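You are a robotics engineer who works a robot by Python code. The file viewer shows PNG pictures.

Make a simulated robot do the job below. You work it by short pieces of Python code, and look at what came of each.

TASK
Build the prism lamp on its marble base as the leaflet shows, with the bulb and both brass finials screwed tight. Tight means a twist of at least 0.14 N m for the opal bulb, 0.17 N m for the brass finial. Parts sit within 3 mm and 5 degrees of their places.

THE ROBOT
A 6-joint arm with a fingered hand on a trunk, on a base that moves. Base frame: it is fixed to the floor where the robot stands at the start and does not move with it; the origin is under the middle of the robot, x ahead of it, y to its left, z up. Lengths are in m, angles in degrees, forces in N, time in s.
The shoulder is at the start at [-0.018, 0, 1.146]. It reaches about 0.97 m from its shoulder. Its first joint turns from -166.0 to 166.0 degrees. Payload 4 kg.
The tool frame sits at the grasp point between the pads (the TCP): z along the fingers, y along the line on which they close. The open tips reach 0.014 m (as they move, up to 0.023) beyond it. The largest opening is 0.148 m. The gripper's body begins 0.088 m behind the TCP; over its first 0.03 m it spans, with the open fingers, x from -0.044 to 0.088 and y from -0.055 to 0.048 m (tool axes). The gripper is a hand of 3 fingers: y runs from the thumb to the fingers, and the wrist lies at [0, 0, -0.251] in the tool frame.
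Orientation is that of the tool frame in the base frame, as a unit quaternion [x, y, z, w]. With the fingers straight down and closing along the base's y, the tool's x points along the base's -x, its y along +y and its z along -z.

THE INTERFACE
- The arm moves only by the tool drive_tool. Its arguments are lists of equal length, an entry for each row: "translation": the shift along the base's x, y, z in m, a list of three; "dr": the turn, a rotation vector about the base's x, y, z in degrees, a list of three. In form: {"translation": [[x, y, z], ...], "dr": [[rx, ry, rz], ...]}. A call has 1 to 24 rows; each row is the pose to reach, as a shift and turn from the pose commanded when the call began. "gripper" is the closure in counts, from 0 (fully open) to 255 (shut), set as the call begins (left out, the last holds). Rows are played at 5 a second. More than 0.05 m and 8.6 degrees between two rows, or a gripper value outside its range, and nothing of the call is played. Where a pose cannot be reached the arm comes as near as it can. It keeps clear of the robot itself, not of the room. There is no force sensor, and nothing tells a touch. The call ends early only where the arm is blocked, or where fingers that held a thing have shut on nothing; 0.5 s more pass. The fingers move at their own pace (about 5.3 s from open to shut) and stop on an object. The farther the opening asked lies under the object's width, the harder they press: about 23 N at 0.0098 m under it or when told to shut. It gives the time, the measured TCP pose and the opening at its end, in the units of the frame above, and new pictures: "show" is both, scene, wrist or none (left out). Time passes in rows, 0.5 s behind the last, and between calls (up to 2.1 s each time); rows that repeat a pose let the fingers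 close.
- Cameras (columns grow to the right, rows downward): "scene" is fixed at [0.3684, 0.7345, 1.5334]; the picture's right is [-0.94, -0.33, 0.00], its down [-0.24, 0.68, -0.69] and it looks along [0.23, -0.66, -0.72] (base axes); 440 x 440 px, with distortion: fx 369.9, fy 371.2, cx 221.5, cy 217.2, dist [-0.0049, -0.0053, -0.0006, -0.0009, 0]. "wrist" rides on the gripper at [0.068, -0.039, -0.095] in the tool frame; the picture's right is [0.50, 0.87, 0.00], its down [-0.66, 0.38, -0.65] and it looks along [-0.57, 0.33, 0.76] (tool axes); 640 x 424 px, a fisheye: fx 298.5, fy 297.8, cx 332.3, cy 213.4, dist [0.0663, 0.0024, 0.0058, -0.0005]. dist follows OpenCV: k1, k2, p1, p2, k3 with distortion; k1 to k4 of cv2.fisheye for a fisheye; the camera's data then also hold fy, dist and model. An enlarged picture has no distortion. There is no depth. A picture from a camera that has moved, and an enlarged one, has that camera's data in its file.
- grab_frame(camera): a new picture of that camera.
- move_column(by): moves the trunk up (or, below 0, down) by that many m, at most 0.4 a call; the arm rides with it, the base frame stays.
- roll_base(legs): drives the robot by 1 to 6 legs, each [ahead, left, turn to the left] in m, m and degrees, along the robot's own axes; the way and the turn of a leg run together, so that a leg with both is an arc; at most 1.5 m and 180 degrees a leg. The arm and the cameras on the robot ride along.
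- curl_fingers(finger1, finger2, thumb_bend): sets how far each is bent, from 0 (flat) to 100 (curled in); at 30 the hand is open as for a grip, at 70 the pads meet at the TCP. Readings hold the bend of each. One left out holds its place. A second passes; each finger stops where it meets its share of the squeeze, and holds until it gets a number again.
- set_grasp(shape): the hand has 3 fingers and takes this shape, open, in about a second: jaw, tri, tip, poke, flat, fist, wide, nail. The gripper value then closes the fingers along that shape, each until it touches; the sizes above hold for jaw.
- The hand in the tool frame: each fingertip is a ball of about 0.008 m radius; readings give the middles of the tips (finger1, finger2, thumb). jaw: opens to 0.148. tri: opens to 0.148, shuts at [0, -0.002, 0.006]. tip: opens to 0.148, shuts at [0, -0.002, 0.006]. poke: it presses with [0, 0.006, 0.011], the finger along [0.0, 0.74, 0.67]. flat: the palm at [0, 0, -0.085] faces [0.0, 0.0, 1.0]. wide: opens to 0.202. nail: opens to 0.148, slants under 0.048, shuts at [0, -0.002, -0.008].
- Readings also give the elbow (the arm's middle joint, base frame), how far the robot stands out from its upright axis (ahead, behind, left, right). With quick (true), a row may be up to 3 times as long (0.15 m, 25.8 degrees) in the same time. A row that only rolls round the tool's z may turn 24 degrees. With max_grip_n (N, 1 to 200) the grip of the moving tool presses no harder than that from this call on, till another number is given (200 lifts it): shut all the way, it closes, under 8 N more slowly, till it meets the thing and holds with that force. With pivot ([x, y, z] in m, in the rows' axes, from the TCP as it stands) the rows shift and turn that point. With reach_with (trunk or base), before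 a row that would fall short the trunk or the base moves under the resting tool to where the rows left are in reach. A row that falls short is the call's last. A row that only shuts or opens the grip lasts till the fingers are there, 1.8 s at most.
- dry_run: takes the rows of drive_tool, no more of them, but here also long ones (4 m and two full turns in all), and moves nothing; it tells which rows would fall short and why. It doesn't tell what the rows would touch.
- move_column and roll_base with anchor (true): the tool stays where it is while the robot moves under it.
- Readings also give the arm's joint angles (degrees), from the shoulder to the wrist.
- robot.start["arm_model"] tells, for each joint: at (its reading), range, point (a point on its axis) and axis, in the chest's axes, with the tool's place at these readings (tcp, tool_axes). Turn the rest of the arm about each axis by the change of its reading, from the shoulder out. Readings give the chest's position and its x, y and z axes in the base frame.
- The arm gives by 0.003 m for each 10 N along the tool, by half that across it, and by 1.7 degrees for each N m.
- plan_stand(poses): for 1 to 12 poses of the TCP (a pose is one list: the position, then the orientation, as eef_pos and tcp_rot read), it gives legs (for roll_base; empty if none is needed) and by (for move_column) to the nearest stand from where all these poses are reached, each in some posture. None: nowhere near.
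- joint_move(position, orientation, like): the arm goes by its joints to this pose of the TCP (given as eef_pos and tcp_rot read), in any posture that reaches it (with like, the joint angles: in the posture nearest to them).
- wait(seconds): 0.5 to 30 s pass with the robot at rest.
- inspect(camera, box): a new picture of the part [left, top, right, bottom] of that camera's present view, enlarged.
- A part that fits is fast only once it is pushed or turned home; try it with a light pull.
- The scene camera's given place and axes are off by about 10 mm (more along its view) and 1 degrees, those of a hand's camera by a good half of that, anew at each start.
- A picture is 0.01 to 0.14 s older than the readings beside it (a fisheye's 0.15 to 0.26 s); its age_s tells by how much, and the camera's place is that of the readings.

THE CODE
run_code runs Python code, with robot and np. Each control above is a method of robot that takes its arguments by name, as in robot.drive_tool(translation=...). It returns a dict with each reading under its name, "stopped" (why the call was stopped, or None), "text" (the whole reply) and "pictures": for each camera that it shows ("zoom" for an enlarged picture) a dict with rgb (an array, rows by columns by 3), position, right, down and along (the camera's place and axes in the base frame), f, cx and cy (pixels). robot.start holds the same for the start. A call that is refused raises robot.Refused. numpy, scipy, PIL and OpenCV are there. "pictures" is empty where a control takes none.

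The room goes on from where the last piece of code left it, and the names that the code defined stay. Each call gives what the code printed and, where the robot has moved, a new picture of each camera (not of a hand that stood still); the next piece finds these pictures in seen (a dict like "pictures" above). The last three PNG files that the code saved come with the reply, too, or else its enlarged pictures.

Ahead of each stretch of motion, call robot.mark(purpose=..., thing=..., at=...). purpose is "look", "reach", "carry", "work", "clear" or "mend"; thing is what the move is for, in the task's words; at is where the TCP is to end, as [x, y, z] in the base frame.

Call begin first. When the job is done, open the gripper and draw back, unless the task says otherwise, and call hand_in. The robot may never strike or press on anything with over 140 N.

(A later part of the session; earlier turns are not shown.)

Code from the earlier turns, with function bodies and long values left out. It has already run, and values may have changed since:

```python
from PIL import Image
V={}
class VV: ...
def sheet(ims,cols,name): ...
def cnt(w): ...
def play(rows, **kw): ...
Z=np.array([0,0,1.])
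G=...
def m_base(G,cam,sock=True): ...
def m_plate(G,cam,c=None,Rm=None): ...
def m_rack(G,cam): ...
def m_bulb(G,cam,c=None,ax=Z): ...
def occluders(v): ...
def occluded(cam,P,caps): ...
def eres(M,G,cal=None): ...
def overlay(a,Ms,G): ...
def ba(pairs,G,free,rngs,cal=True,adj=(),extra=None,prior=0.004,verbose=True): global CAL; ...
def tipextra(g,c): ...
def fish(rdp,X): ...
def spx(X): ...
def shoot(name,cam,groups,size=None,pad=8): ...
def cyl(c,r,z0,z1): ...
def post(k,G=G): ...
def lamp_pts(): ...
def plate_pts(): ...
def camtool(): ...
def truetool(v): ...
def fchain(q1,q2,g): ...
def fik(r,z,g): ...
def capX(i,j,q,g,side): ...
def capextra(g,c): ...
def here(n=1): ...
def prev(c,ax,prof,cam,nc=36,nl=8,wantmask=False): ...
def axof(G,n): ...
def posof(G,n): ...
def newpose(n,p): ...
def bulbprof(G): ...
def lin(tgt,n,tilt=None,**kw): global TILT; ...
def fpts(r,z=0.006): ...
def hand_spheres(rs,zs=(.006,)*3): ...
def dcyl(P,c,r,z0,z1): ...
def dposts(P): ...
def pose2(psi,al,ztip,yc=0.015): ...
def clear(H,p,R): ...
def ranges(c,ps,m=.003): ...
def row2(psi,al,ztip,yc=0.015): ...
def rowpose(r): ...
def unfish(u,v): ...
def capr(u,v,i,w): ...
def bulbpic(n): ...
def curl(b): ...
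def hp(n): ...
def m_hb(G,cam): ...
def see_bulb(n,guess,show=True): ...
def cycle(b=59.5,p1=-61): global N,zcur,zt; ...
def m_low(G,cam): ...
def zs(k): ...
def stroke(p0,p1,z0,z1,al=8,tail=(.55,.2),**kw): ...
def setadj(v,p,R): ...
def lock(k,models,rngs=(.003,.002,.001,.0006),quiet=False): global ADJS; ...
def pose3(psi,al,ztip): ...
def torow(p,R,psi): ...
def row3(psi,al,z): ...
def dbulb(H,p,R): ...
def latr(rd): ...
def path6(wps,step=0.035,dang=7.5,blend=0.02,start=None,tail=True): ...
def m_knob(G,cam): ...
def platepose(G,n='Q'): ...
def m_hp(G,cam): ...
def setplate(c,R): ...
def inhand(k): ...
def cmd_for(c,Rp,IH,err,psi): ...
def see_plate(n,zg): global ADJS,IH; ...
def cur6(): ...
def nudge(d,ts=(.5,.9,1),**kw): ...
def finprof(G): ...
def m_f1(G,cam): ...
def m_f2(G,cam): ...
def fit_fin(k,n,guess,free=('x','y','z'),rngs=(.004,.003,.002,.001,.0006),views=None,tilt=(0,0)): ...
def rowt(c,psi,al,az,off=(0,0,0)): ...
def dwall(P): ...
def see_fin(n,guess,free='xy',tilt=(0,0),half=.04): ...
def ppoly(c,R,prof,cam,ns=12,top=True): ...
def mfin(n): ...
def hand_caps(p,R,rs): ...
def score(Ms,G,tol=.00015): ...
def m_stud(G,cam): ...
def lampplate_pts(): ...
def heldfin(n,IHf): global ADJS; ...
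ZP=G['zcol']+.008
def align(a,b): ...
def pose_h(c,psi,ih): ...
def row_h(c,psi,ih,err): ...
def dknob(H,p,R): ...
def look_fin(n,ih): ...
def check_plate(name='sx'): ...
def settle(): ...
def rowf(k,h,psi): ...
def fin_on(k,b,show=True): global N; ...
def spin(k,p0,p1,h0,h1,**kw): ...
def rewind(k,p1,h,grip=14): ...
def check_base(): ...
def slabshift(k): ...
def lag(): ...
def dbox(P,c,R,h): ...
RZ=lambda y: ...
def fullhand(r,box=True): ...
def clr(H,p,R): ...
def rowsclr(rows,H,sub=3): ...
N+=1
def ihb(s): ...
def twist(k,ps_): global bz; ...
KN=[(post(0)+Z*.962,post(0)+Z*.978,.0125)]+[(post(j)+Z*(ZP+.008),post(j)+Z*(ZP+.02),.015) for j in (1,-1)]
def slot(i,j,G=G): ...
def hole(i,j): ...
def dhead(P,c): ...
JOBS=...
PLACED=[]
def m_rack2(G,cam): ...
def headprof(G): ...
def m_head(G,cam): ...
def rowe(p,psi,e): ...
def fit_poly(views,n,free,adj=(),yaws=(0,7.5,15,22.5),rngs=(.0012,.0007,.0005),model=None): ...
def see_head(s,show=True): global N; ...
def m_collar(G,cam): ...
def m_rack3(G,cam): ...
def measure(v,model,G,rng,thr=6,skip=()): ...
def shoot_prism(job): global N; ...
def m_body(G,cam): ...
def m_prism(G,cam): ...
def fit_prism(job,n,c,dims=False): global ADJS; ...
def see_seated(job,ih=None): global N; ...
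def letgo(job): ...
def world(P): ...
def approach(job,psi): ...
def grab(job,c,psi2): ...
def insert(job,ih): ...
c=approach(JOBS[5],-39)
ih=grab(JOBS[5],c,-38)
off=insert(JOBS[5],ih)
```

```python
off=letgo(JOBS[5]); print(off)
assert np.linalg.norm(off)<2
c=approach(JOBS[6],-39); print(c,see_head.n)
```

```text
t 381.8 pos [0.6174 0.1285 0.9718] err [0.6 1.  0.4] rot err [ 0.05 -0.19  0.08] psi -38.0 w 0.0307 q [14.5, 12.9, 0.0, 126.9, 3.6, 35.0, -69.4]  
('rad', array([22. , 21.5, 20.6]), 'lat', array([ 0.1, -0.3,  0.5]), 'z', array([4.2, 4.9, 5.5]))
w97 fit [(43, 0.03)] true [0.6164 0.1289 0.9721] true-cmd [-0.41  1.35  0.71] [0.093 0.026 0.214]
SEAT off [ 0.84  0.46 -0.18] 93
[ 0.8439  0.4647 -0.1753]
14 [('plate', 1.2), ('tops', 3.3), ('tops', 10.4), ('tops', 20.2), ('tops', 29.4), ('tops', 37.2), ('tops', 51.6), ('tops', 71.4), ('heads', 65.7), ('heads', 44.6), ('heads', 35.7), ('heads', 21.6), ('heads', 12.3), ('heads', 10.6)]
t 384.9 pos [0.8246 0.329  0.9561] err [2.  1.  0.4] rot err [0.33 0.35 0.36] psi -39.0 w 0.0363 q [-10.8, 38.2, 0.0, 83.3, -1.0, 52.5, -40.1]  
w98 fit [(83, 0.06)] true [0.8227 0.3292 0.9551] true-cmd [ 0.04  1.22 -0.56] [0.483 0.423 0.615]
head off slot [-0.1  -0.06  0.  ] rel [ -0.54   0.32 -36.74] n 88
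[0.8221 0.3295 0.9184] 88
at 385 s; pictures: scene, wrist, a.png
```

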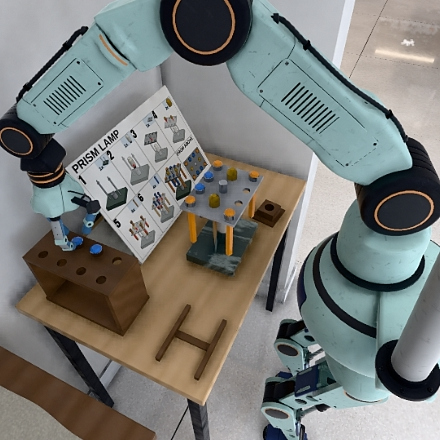

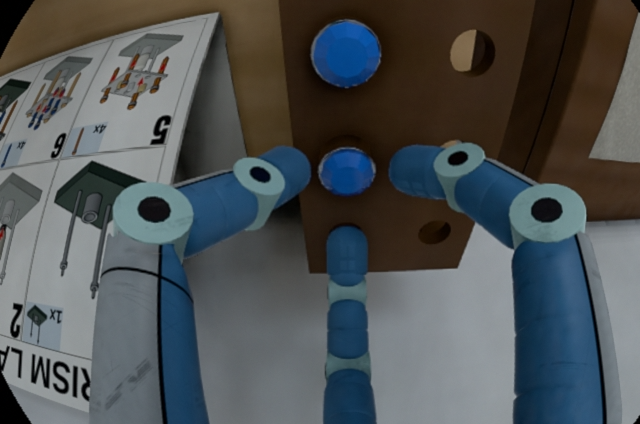

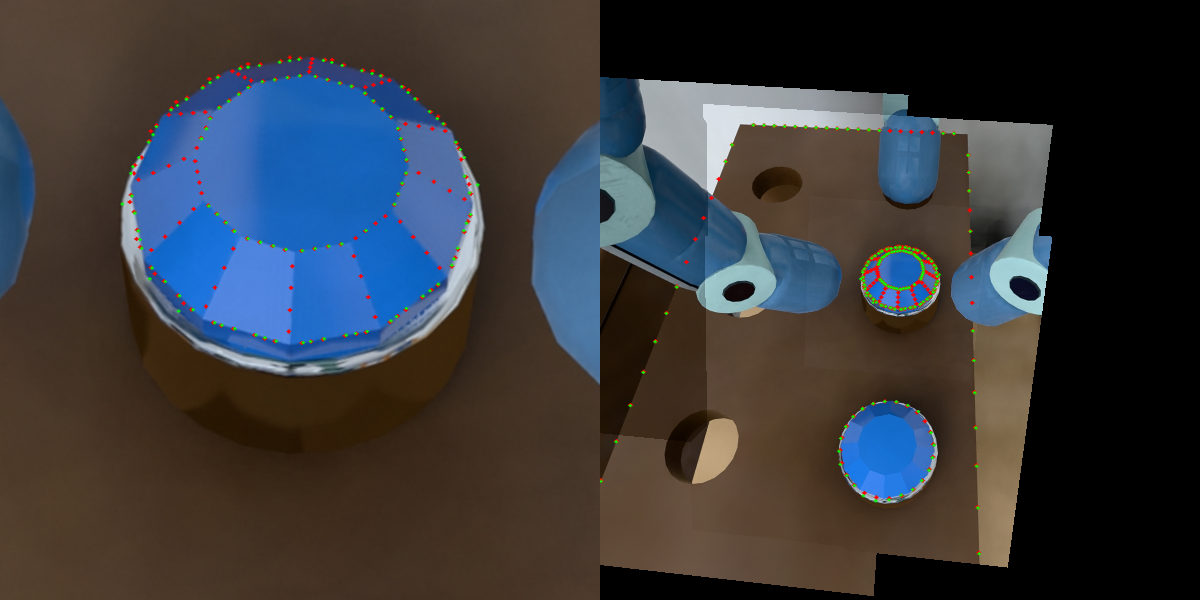

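```python
ih=grab(JOBS[6],c,-40); print(ih)
```

```text
{'rack': 12, 'heads': 30, 'plate': 12, 'tops': 21, 'posts': 40, 'slab': 180, 'leaf': 94, 'back': 138, 'wall': 342}
t 386.7 pos [0.8243 0.3286 0.9342] err [ 2.2  0.3 -0.4] rot err [0.44 0.31 0.36] psi -39.0 w 0.0304 q [-10.8, 39.9, 0.0, 84.0, -1.0, 50.1, -40.0]  
t 387.7 pos [0.824  0.3284 0.9339] err [ 1.9  0.1 -0.7] rot err [0.33 0.35 0.36] psi -39.0 w 0.0213 q [-10.8, 39.9, 0.0, 84.0, -1.0, 50.1, -40.0]  
('rad', array([17.4, 18.1, 16.9]), 'lat', array([ 0.3, -0.4,  0.1]), 'z', array([5.2, 5.3, 4.5]))
t 392.1 pos [0.516  0.096  1.0735] err [ 1.   2.6 -0.9] rot err [0.15 0.   0.01] psi -40.0 w 0.0213 q [26.8, -10.3, 0.0, 135.6, 3.8, 49.2, -79.2]  
('rad', array([16.8, 18.1, 16.9]), 'lat', array([-0.5, -0.4,  0.1]), 'z', array([4.6, 5.3, 4.5]))
w99 fit [(55, 0.03)] true [0.5149 0.0957 1.074 ] true-cmd [-0.09  2.27 -0.39] [0.032 0.158 0.176]
head off [  0.1   0.3 101.2] tip off [ 0.9  1.4 11.2] sadj [-0.2 -0.   0.1] fit [(55, 0.06), (101, 0.02), (50, 0.05)] err [-0.4  2.  -0.5] [0.14 0.   0.04]
(array([-0.0006,  0.0004,  0.0159]), array([-0.0013, -0.0147, -0.9999]))
at 393 s; pictures: scene, wrist, a.png
```

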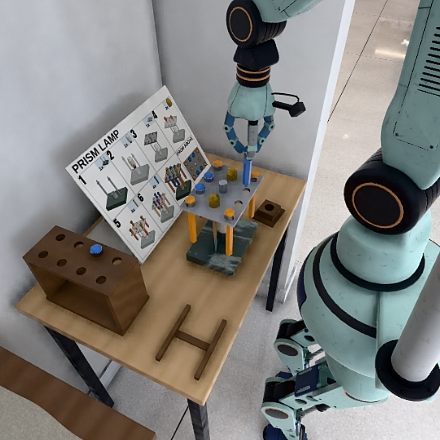

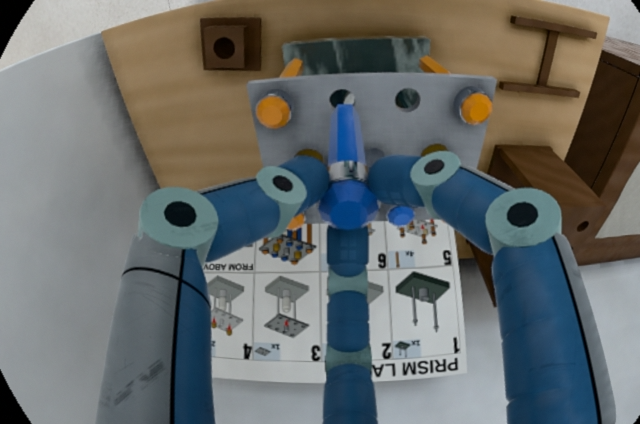

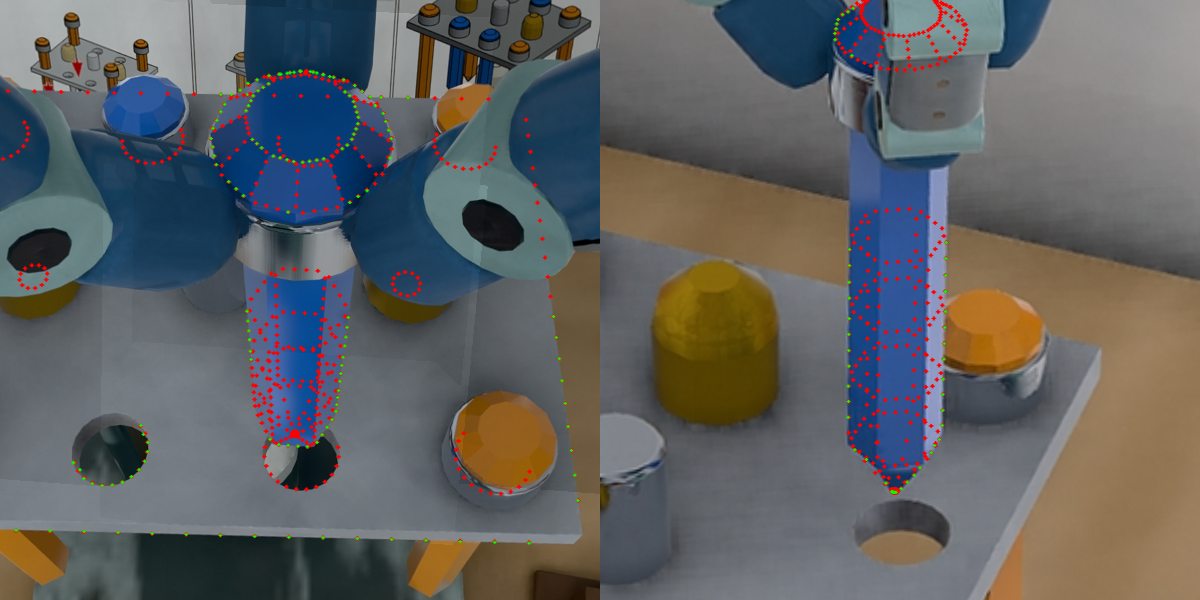

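```python
off=insert(JOBS[6],ih); print(off)
```

```text
t 394.7 pos [0.5152 0.0951 0.9727] err [0.2 1.3 0.7] rot err [ 0.23 -0.14  0.01] psi -40.0 w 0.0212 q [25.3, 3.3, 0.0, 142.8, 4.3, 28.3, -79.0]  
('rad', array([16.8, 18.1, 16.7]), 'lat', array([-0.5, -0.4,  0.7]), 'z', array([4.6, 5.3, 6. ]))
w100 fit [(33, 0.03)] true [0.5138 0.095  0.9726] true-cmd [-1.27  1.17  0.64] [ 0.282 -0.069  0.195]
SEAT off [-0.86 -0.36 -0.1 ] 87
[-0.8559 -0.3622 -0.0966]
at 395 s; pictures: scene, wrist, a.png
```

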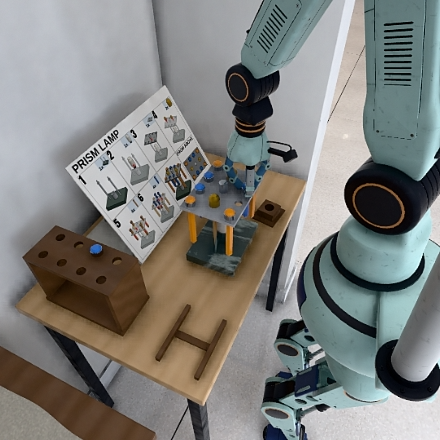

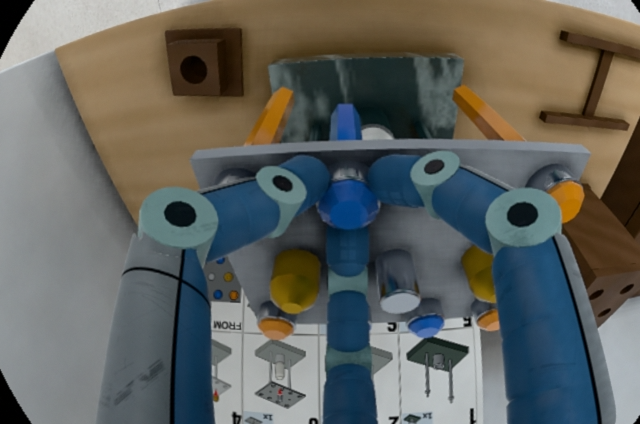

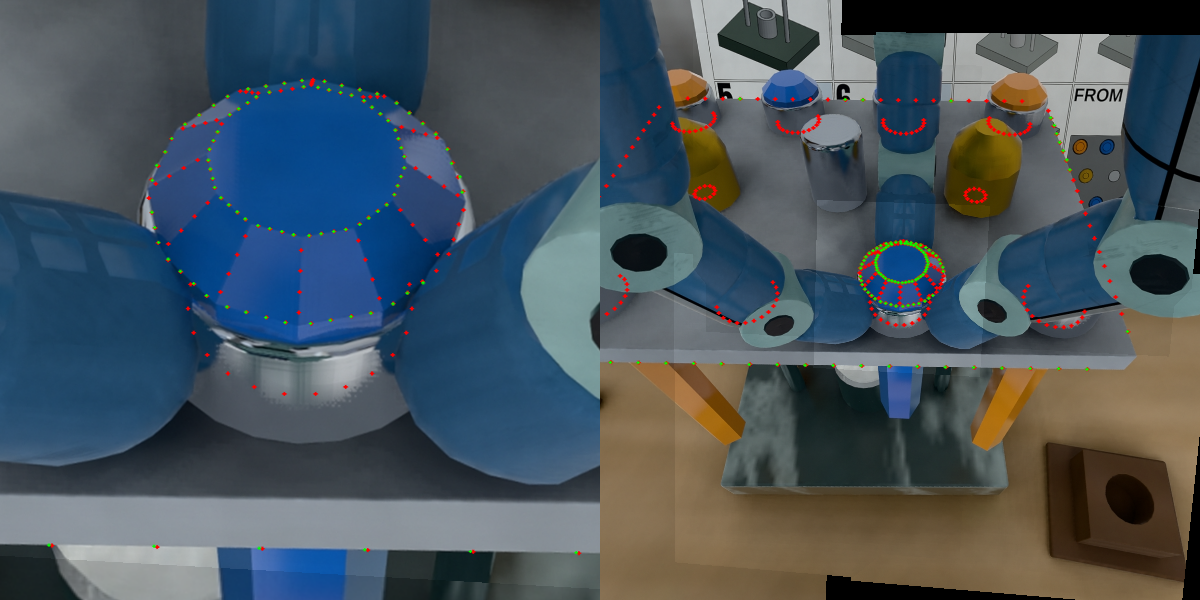

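```python
off=letgo(JOBS[6]); print(off)
assert np.linalg.norm(off)<2
c=approach(JOBS[7],-39); print(c,see_head.n)
```

```text
t 396.0 pos [0.5153 0.0948 0.9725] err [0.3 1.  0.5] rot err [ 0.23 -0.14  0.01] psi -40.0 w 0.032 q [25.4, 3.4, 0.0, 142.8, 4.4, 28.2, -79.1]  
('rad', array([21.9, 20.8, 23.5]), 'lat', array([-0.1, -0.1, -0.3]), 'z', array([4.5, 6. , 4.9]))
w101 fit [(35, 0.03)] true [0.5139 0.0947 0.9723] true-cmd [-1.09  0.96  0.28] [ 0.287 -0.127  0.243]
SEAT off [-0.98 -0.71  0.07] 92
[-0.9834 -0.7056  0.0741]
15 [('plate', 1.5), ('tops', 3.2), ('tops', 10.7), ('tops', 16.6), ('tops', 20.9), ('tops', 21.3), ('tops', 22.3), ('tops', 28.3), ('tops', 32.8), ('tops', 50.8), ('heads', 57.9), ('heads', 36.0), ('heads', 22.1), ('heads', 12.4), ('heads', 10.6)]
t 399.5 pos [0.7742 0.3349 0.9557] err [ 1.2  0.6 -0. ] rot err [-0.15  0.03 -0.01] psi -39.0 w 0.0342 q [-12.7, 31.8, 0.0, 95.8, -2.0, 46.2, -37.0]  
w102 fit [(62, 0.13)] true [0.7739 0.3346 0.9547] true-cmd [ 0.83  0.3  -1.05] [0.61  0.454 0.117]
head off slot [-0.22  0.16  0.  ] rel [ -1.45   1.46 -36.25] n 48
[0.7724 0.336  0.9184] 48
at 400 s; pictures: scene, wrist, a.png
```

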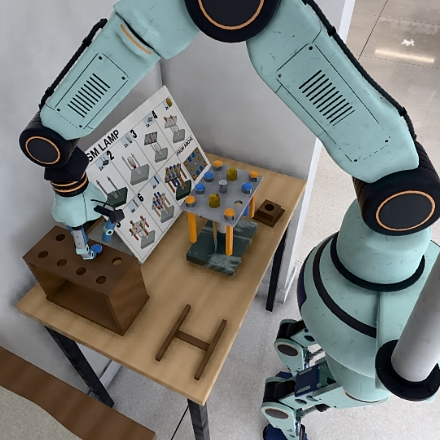

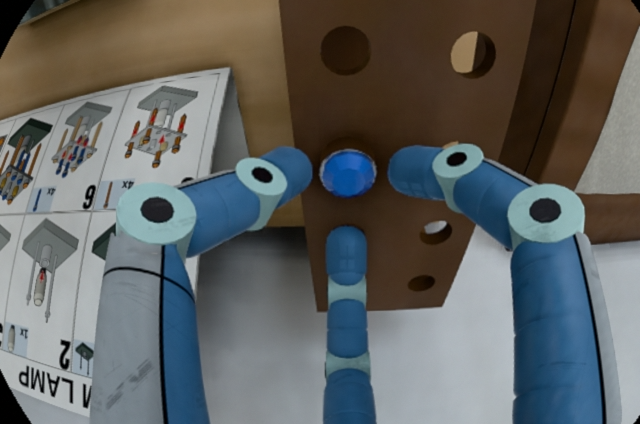

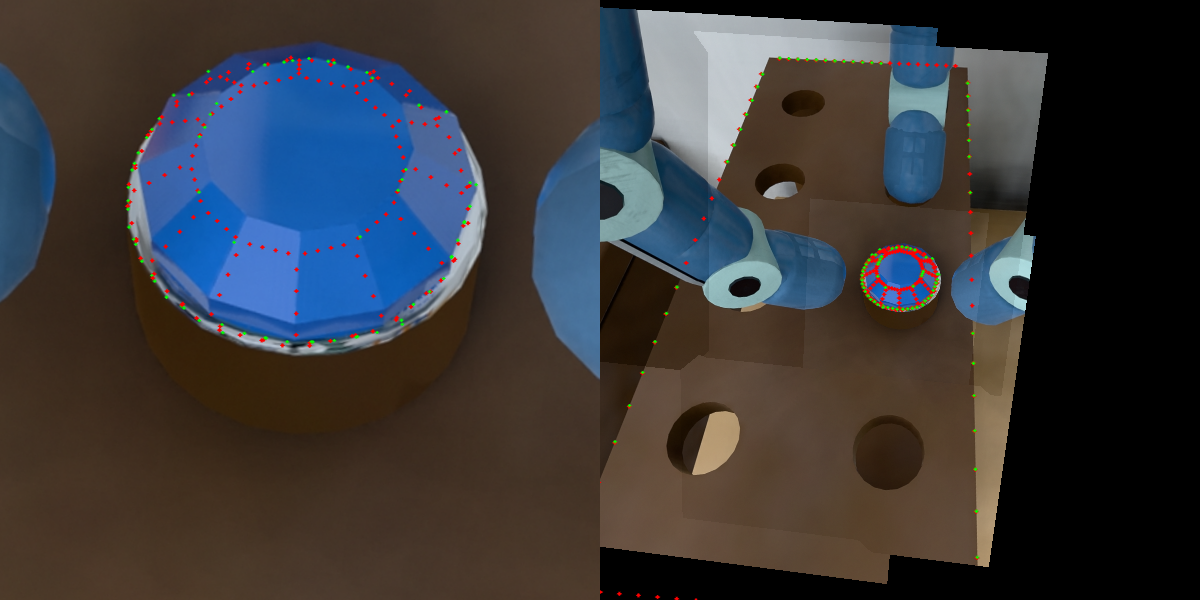

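```python
w='w%d'%(N-1); v=V[w]; v['occ']=[]
newpose('H',c+np.array([.0015,-.0007,0])); M=fit_poly([w],'H',['x','y'],rngs=(.0008,.0005,.0003),model=m_head)
c2=posof(G,'H'); p,R=truetool(v); print((c2-p)*1000,(c2-slot(1,-1))*1000,M[-1]['good'].sum())
M2=fit_poly([w],'H',['x','y','z'],rngs=(.0008,.0005,.0003),model=m_head)
c3=posof(G,'H'); print((c3-p)*1000,(c3-slot(1,-1))*1000,M2[-1]['good'].sum())
sheet([overlay(VV(v,c2,h,600),M2,G) for h in (.02,.09)],2,'a.png')
```

```text
[  0.1671   0.7401 -36.252 ] [ 1.4009 -0.5553  0.    ] 92
[  0.9082   0.6964 -37.3545] [ 2.1421 -0.599  -1.1024] 93
at 400 s; pictures: a.png
```

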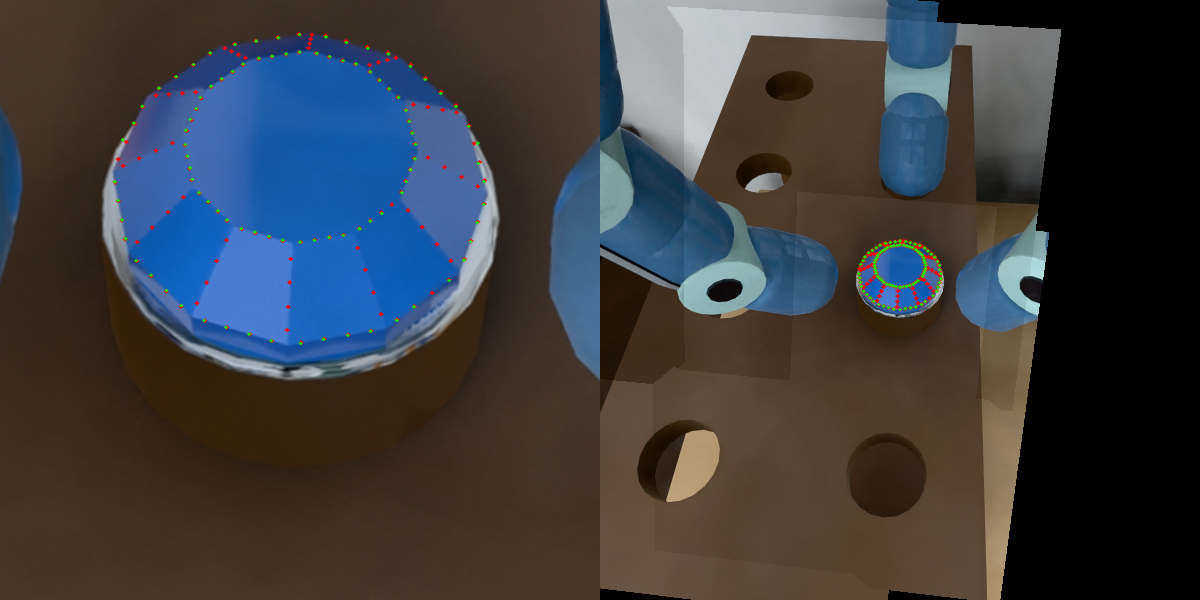

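```python
c=p+np.array([.0007,.0005,-.0372]); see_head.n=int(M2[-1]['good'].sum())
ih=grab(JOBS[7],c,-38); print(ih)
```

```text
{'rack': 12, 'heads': 991, 'plate': 12, 'tops': 20, 'posts': 38, 'slab': 180, 'leaf': 115, 'back': 186, 'wall': 388}
t 401.1 pos [0.7745 0.3347 0.9346] err [ 0.8 -0.1  0.5] rot err [ 0.    0.1  -0.01] psi -39.0 w 0.0302 q [-12.6, 34.0, 0.0, 95.9, -2.0, 44.0, -37.0]  
t 402.4 pos [0.7745 0.3347 0.9343] err [ 0.8 -0.1  0.2] rot err [ 0.    0.1  -0.01] psi -39.0 w 0.0222 q [-12.6, 34.0, 0.0, 96.0, -2.0, 43.9, -37.0]  
('rad', array([17.4, 16.7, 17.9]), 'lat', array([1.2, 0.1, 0.5]), 'z', array([5.5, 5. , 5.7]))
t 406.4 pos [0.5228 0.1405 1.0744] err [ 2.   1.4 -0. ] rot err [0.3  0.07 0.08] psi -38.0 w 0.0222 q [17.6, -12.2, 0.0, 137.1, 2.7, 49.2, -71.3]  
('rad', array([17.4, 16.7, 17.9]), 'lat', array([1.2, 0.1, 0.5]), 'z', array([5.5, 5. , 5.7]))
w103 fit [(44, 0.03)] true [0.5207 0.1399 1.0741] true-cmd [-0.11  0.88 -0.34] [0.303 0.209 0.256]
head off [ -0.6  -0.5 101.2] tip off [ 0.7  0.2 11.2] sadj [-0.3 -0.1  0.1] fit [(45, 0.08), (103, 0.02), (50, 0.05)] err [-0.5  1.  -0.6] [ 0.25 -0.03  0.11]
(array([-0.    ,  0.    ,  0.0159]), array([ 0.0076, -0.0134, -0.9999]))
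at 407 s; pictures: scene, wrist, a.png
```

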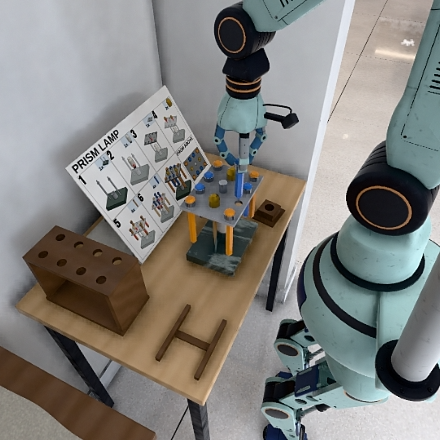

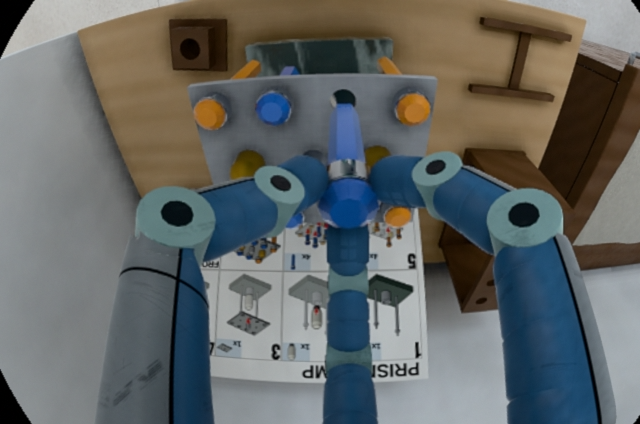

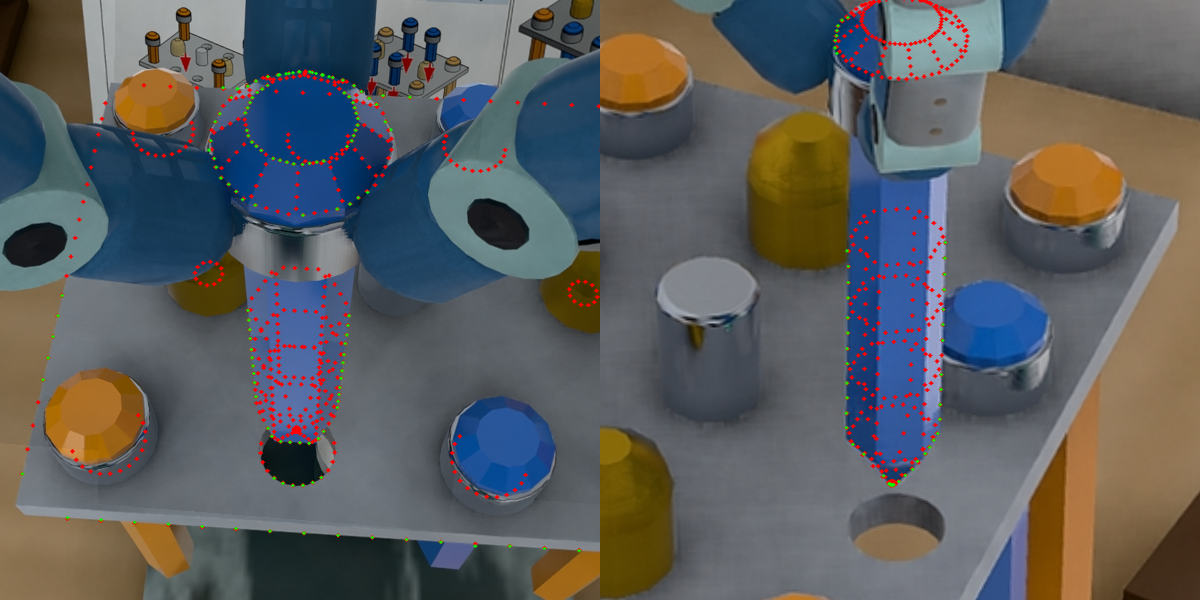

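```python
off=insert(JOBS[7],ih); print(off)
```

```text
t 409.1 pos [0.5233 0.1407 0.9721] err [1.6 0.5 0.1] rot err [0.31 0.1  0.19] psi -38.0 w 0.0225 q [16.1, 2.4, 0.0, 143.7, 2.7, 28.7, -70.5]  
('rad', array([17.4, 16.7, 17.9]), 'lat', array([1.2, 0.1, 0.5]), 'z', array([5.5, 5. , 5.7]))
w104 fit [(35, 0.02)] true [0.5215 0.1411 0.9725] true-cmd [-0.19  0.86  0.53] [0.344 0.213 0.263]
SEAT off [ 0.25  0.29 -0.08] 93
[ 0.2452  0.2853 -0.0799]
at 409 s; pictures: scene, wrist, a.png
```

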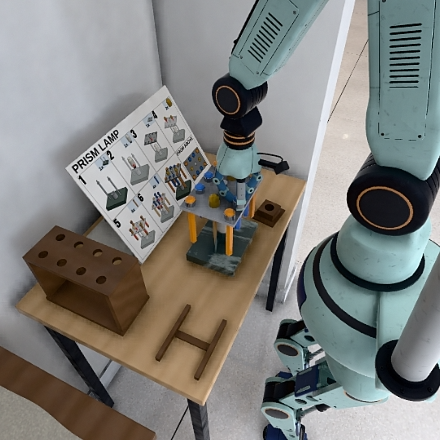

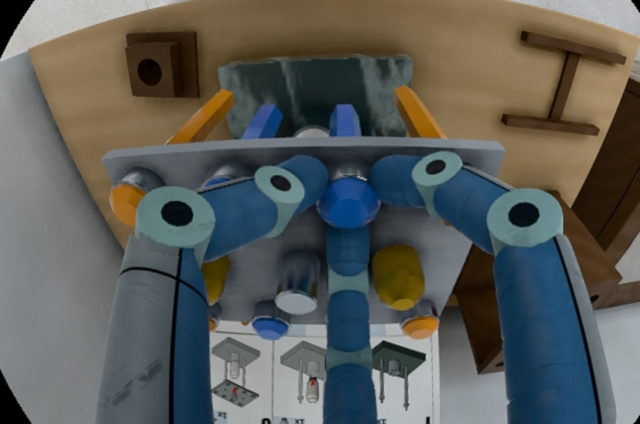

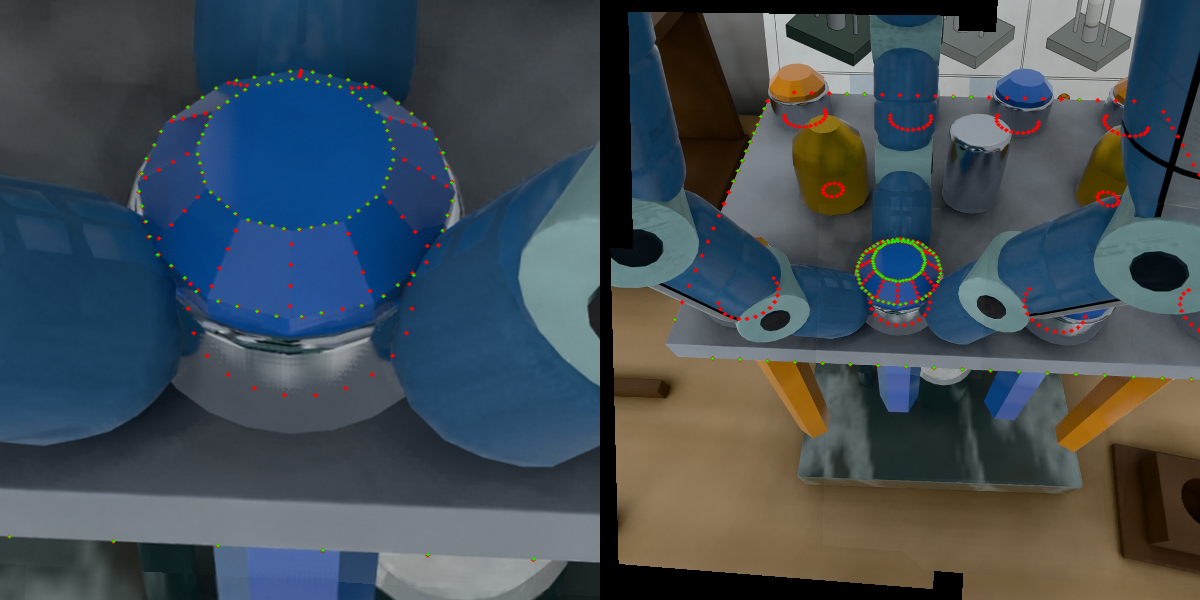

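```python
off=letgo(JOBS[7]); print(off)
assert np.linalg.norm(off)<2
a=cur6(); end=np.array([.505,.135,1.18,a[3],0,0])
robot.mark(purpose='clear',thing='prism lamp',at=list(end[:3]))
rd=play([list(a+[0,0,z,0,0,0]) for z in (.004,.016,.04,.06)],gripper=cnt(.034)); assert not rd['stopped']
b=cur6()
rd=play([list(b+(end-b)*t) for t in (.08,.2,.34,.48,.62,.74,.84,.92,.97,1)],gripper=0); print(rd['stopped'],rd['width'])
```

```text
t 410.5 pos [0.5227 0.1415 0.9712] err [ 1.   1.3 -0.8] rot err [0.31 0.1  0.19] psi -38.0 w 0.0319 q [16.2, 2.4, 0.0, 143.8, 2.7, 28.6, -70.5]  
('rad', array([22.7, 20.9, 22. ]), 'lat', array([-0.2,  0.8,  0.4]), 'z', array([5.2, 5.3, 5.3]))
w105 fit [(36, 0.02)] true [0.5207 0.1407 0.9722] true-cmd [-1.03  0.44  0.26] [0.291 0.226 0.245]
SEAT off [-0.41 -0.22 -0.07] 95
[-0.4087 -0.2199 -0.0651]
t 411.8 pos [0.5212 0.1415 1.0315] err [-0.5  1.3 -0.5] rot err [ 0.38 -0.05 -0.07] psi -38.0 w 0.0341 q [16.3, -6.7, 0.0, 140.2, 2.0, 41.3, -69.8]  
t 414.1 pos [0.5042 0.1354 1.1802] err [-0.8  0.4  0.2] rot err [-0.18 -0.18  0.19] psi -38.0 w 0.1473 q [20.4, -22.3, 0.0, 126.8, 2.2, 69.4, -73.1]  
None 0.1473
at 414 s; pictures: scene, wrist, a.png
```

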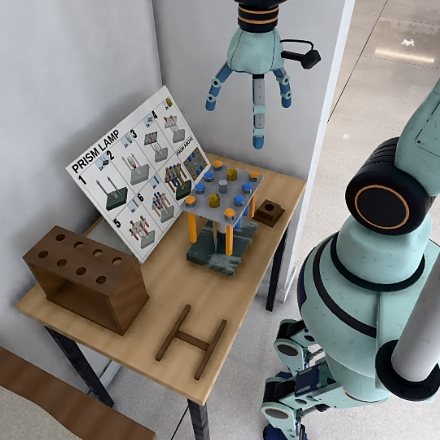

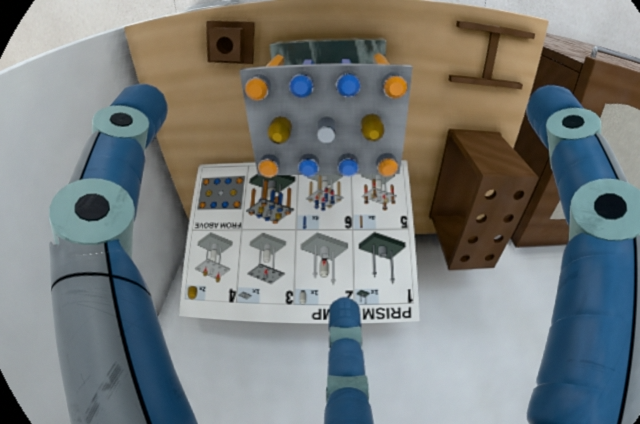

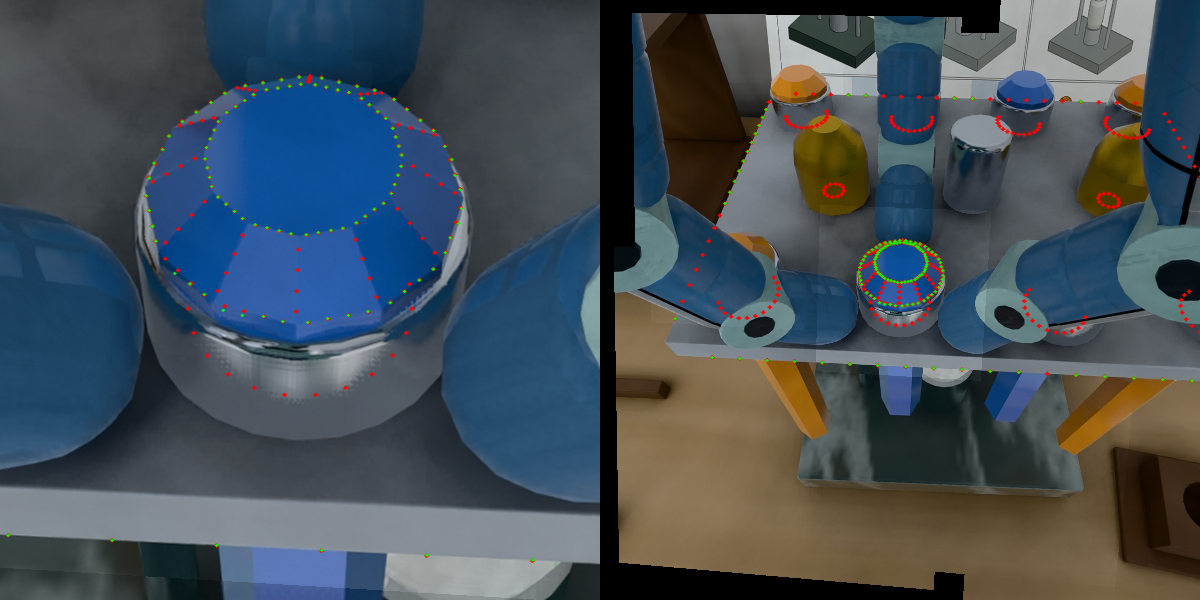

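```python
w='wF'; s='sF'
pts=[cyl(hole(*q),.016,hole(*q)[2]-.0,hole(*q)[2]+.02) for q in PLACED]+[lampplate_pts()]
v=shoot(w,'wrist',pts+[cyl(hole(*q),.012,hole(*q)[2]-.14,hole(*q)[2]) for q in PLACED],size=110); v['occ']=KN+[(hole(*q)+Z*.006,hole(*q)+Z*.01,.016) for q in PLACED]
u=shoot(s,'scene',pts+[cyl(hole(*q),.012,hole(*q)[2]-.2,hole(*q)[2]) for q in PLACED]); u['occ']=v['occ']
Mw=lock(w,[m_hp])
u['adj']=np.zeros(6); ADJS=np.array([.0007]*3+[1e-5]*3); Ms=ba([(s,m_hp)],G,[],[.002,.001,.0006],cal=False,adj=[s],verbose=False); print('scene adj',u['adj'][:3]*1000)
v['occ']=[]; u['occ']=[]
for job in JOBS:
    H=hole(*job[2]); newpose('H',H)
    M=fit_poly([w,s],'H','xyz',rngs=(.0015,.001,.0005),model=m_head)
    print(job[0],job[2],((posof(G,'H')-H)*1000).round(2),[int(m['good'].sum()) for m in M])
for k in (-1,1):
    try:
        P=np.array(post(k),float); P=np.r_[P[:2],ZP]; newpose('N',P); M=fit_poly([w,s],'N','xyz'); print('finial',k,((posof(G,'N')-P)*1000).round(2),[int(m['good'].sum()) for m in M])
    except Exception as e: print(k,e)
C=np.array([.566,.111,.92])
sheet([VV(v,C+Z*.03,.125,700),VV(u,C-Z*.03,.14,700)],2,'a.png')
```

```text
wF fit [(60, 0.02)] true [0.5033 0.1352 1.1785] true-cmd [-1.75  0.19 -1.51] [-0.134  0.058  0.265]
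scene adj [-0.1192 -0.1011 -0.1472]
amber (0, -1) [-0.48 -0.84  0.03] [95, 84]
amber (0, 1) [ 0.06 -0.3  -0.51] [94, 81]
amber (3, 1) [ 0.8   0.51 -0.34] [95, 82]
amber (3, -1) [ 0.4   0.79 -0.16] [87, 79]
blue (1, -1) [0.48 0.53 0.02] [89, 86]
blue (2, -1) [ 0.77  0.67 -0.08] [89, 82]
blue (1, 1) [-0.65 -0.76 -0.51] [95, 89]
blue (2, 1) [-0.26 -0.12 -0.38] [95, 86]
finial -1 [-0.26 -0.18 -0.21] [107, 83]
finial 1 [-0.36 -0.1  -0.17] [103, 92]
at 414 s; pictures: a.png
```

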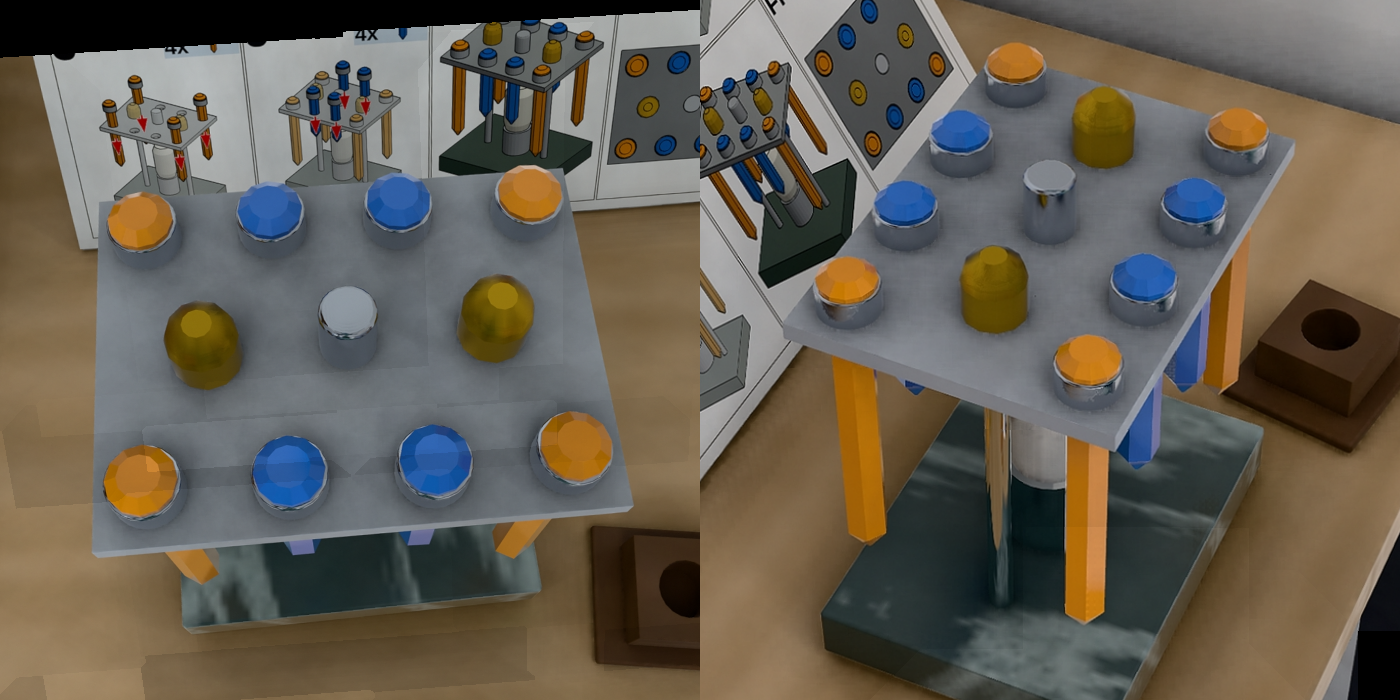

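```python
a0=robot.start['pictures']['scene']['rgb']; a1=robot.grab_frame(camera='scene')['pictures']['scene']['rgb']
Image.fromarray(np.hstack([a0,a1])).resize((1760,880),Image.LANCZOS).save('a.png')
```

```text
at 414 s; pictures: a.png
```

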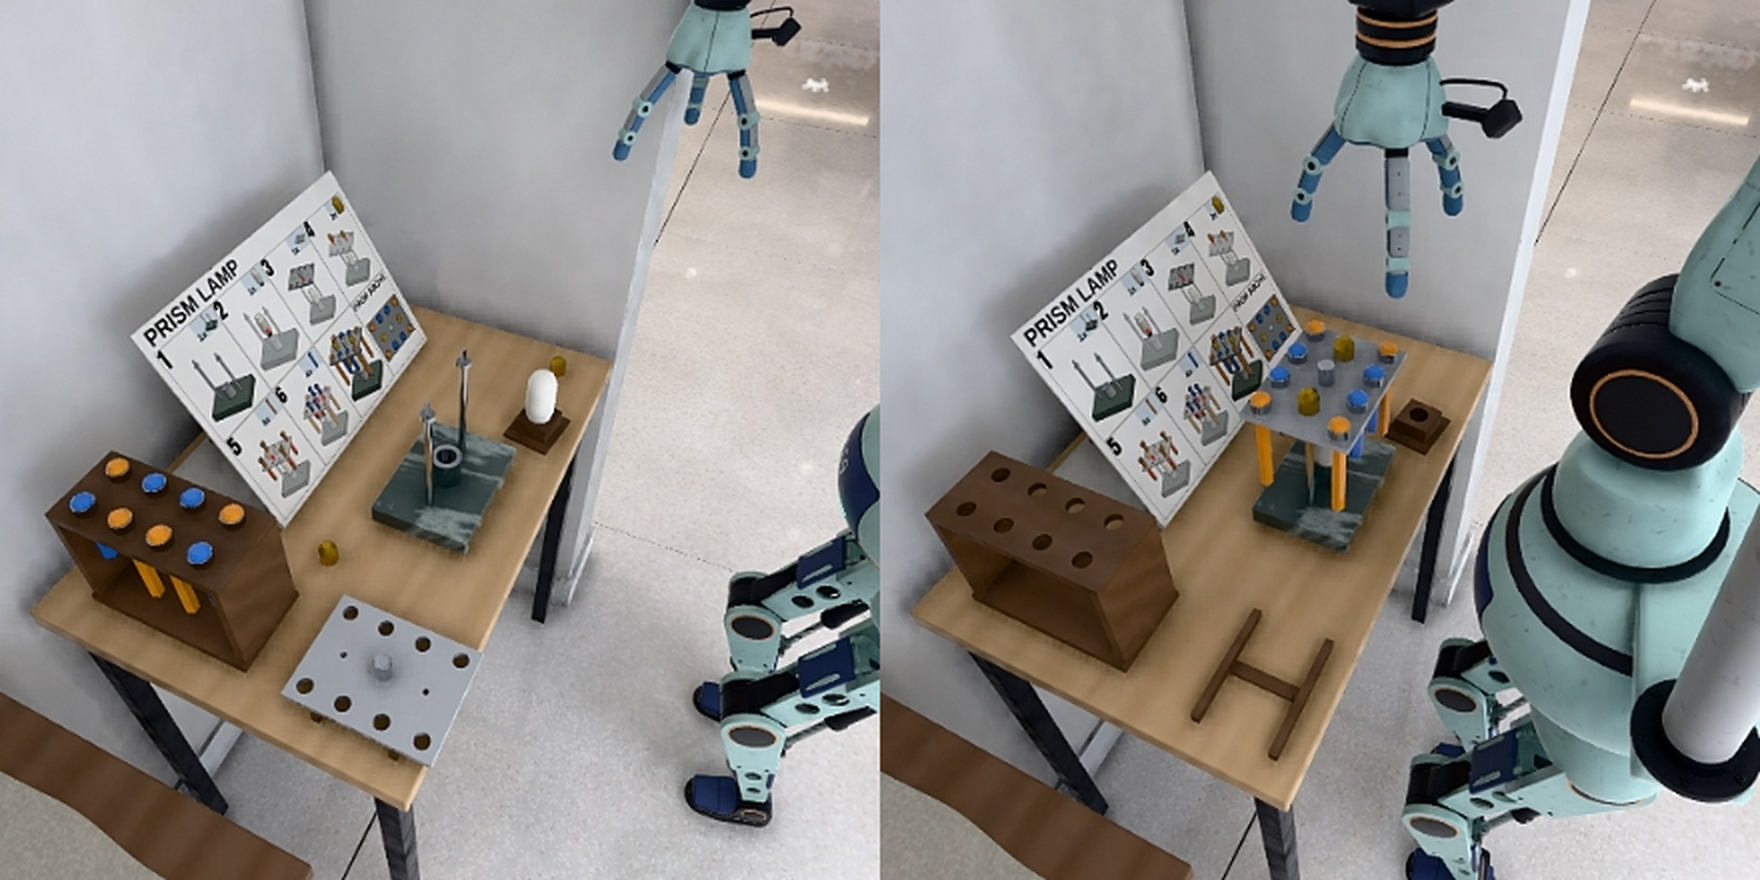

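Request:
hand_in()

```text
Handed in.
```

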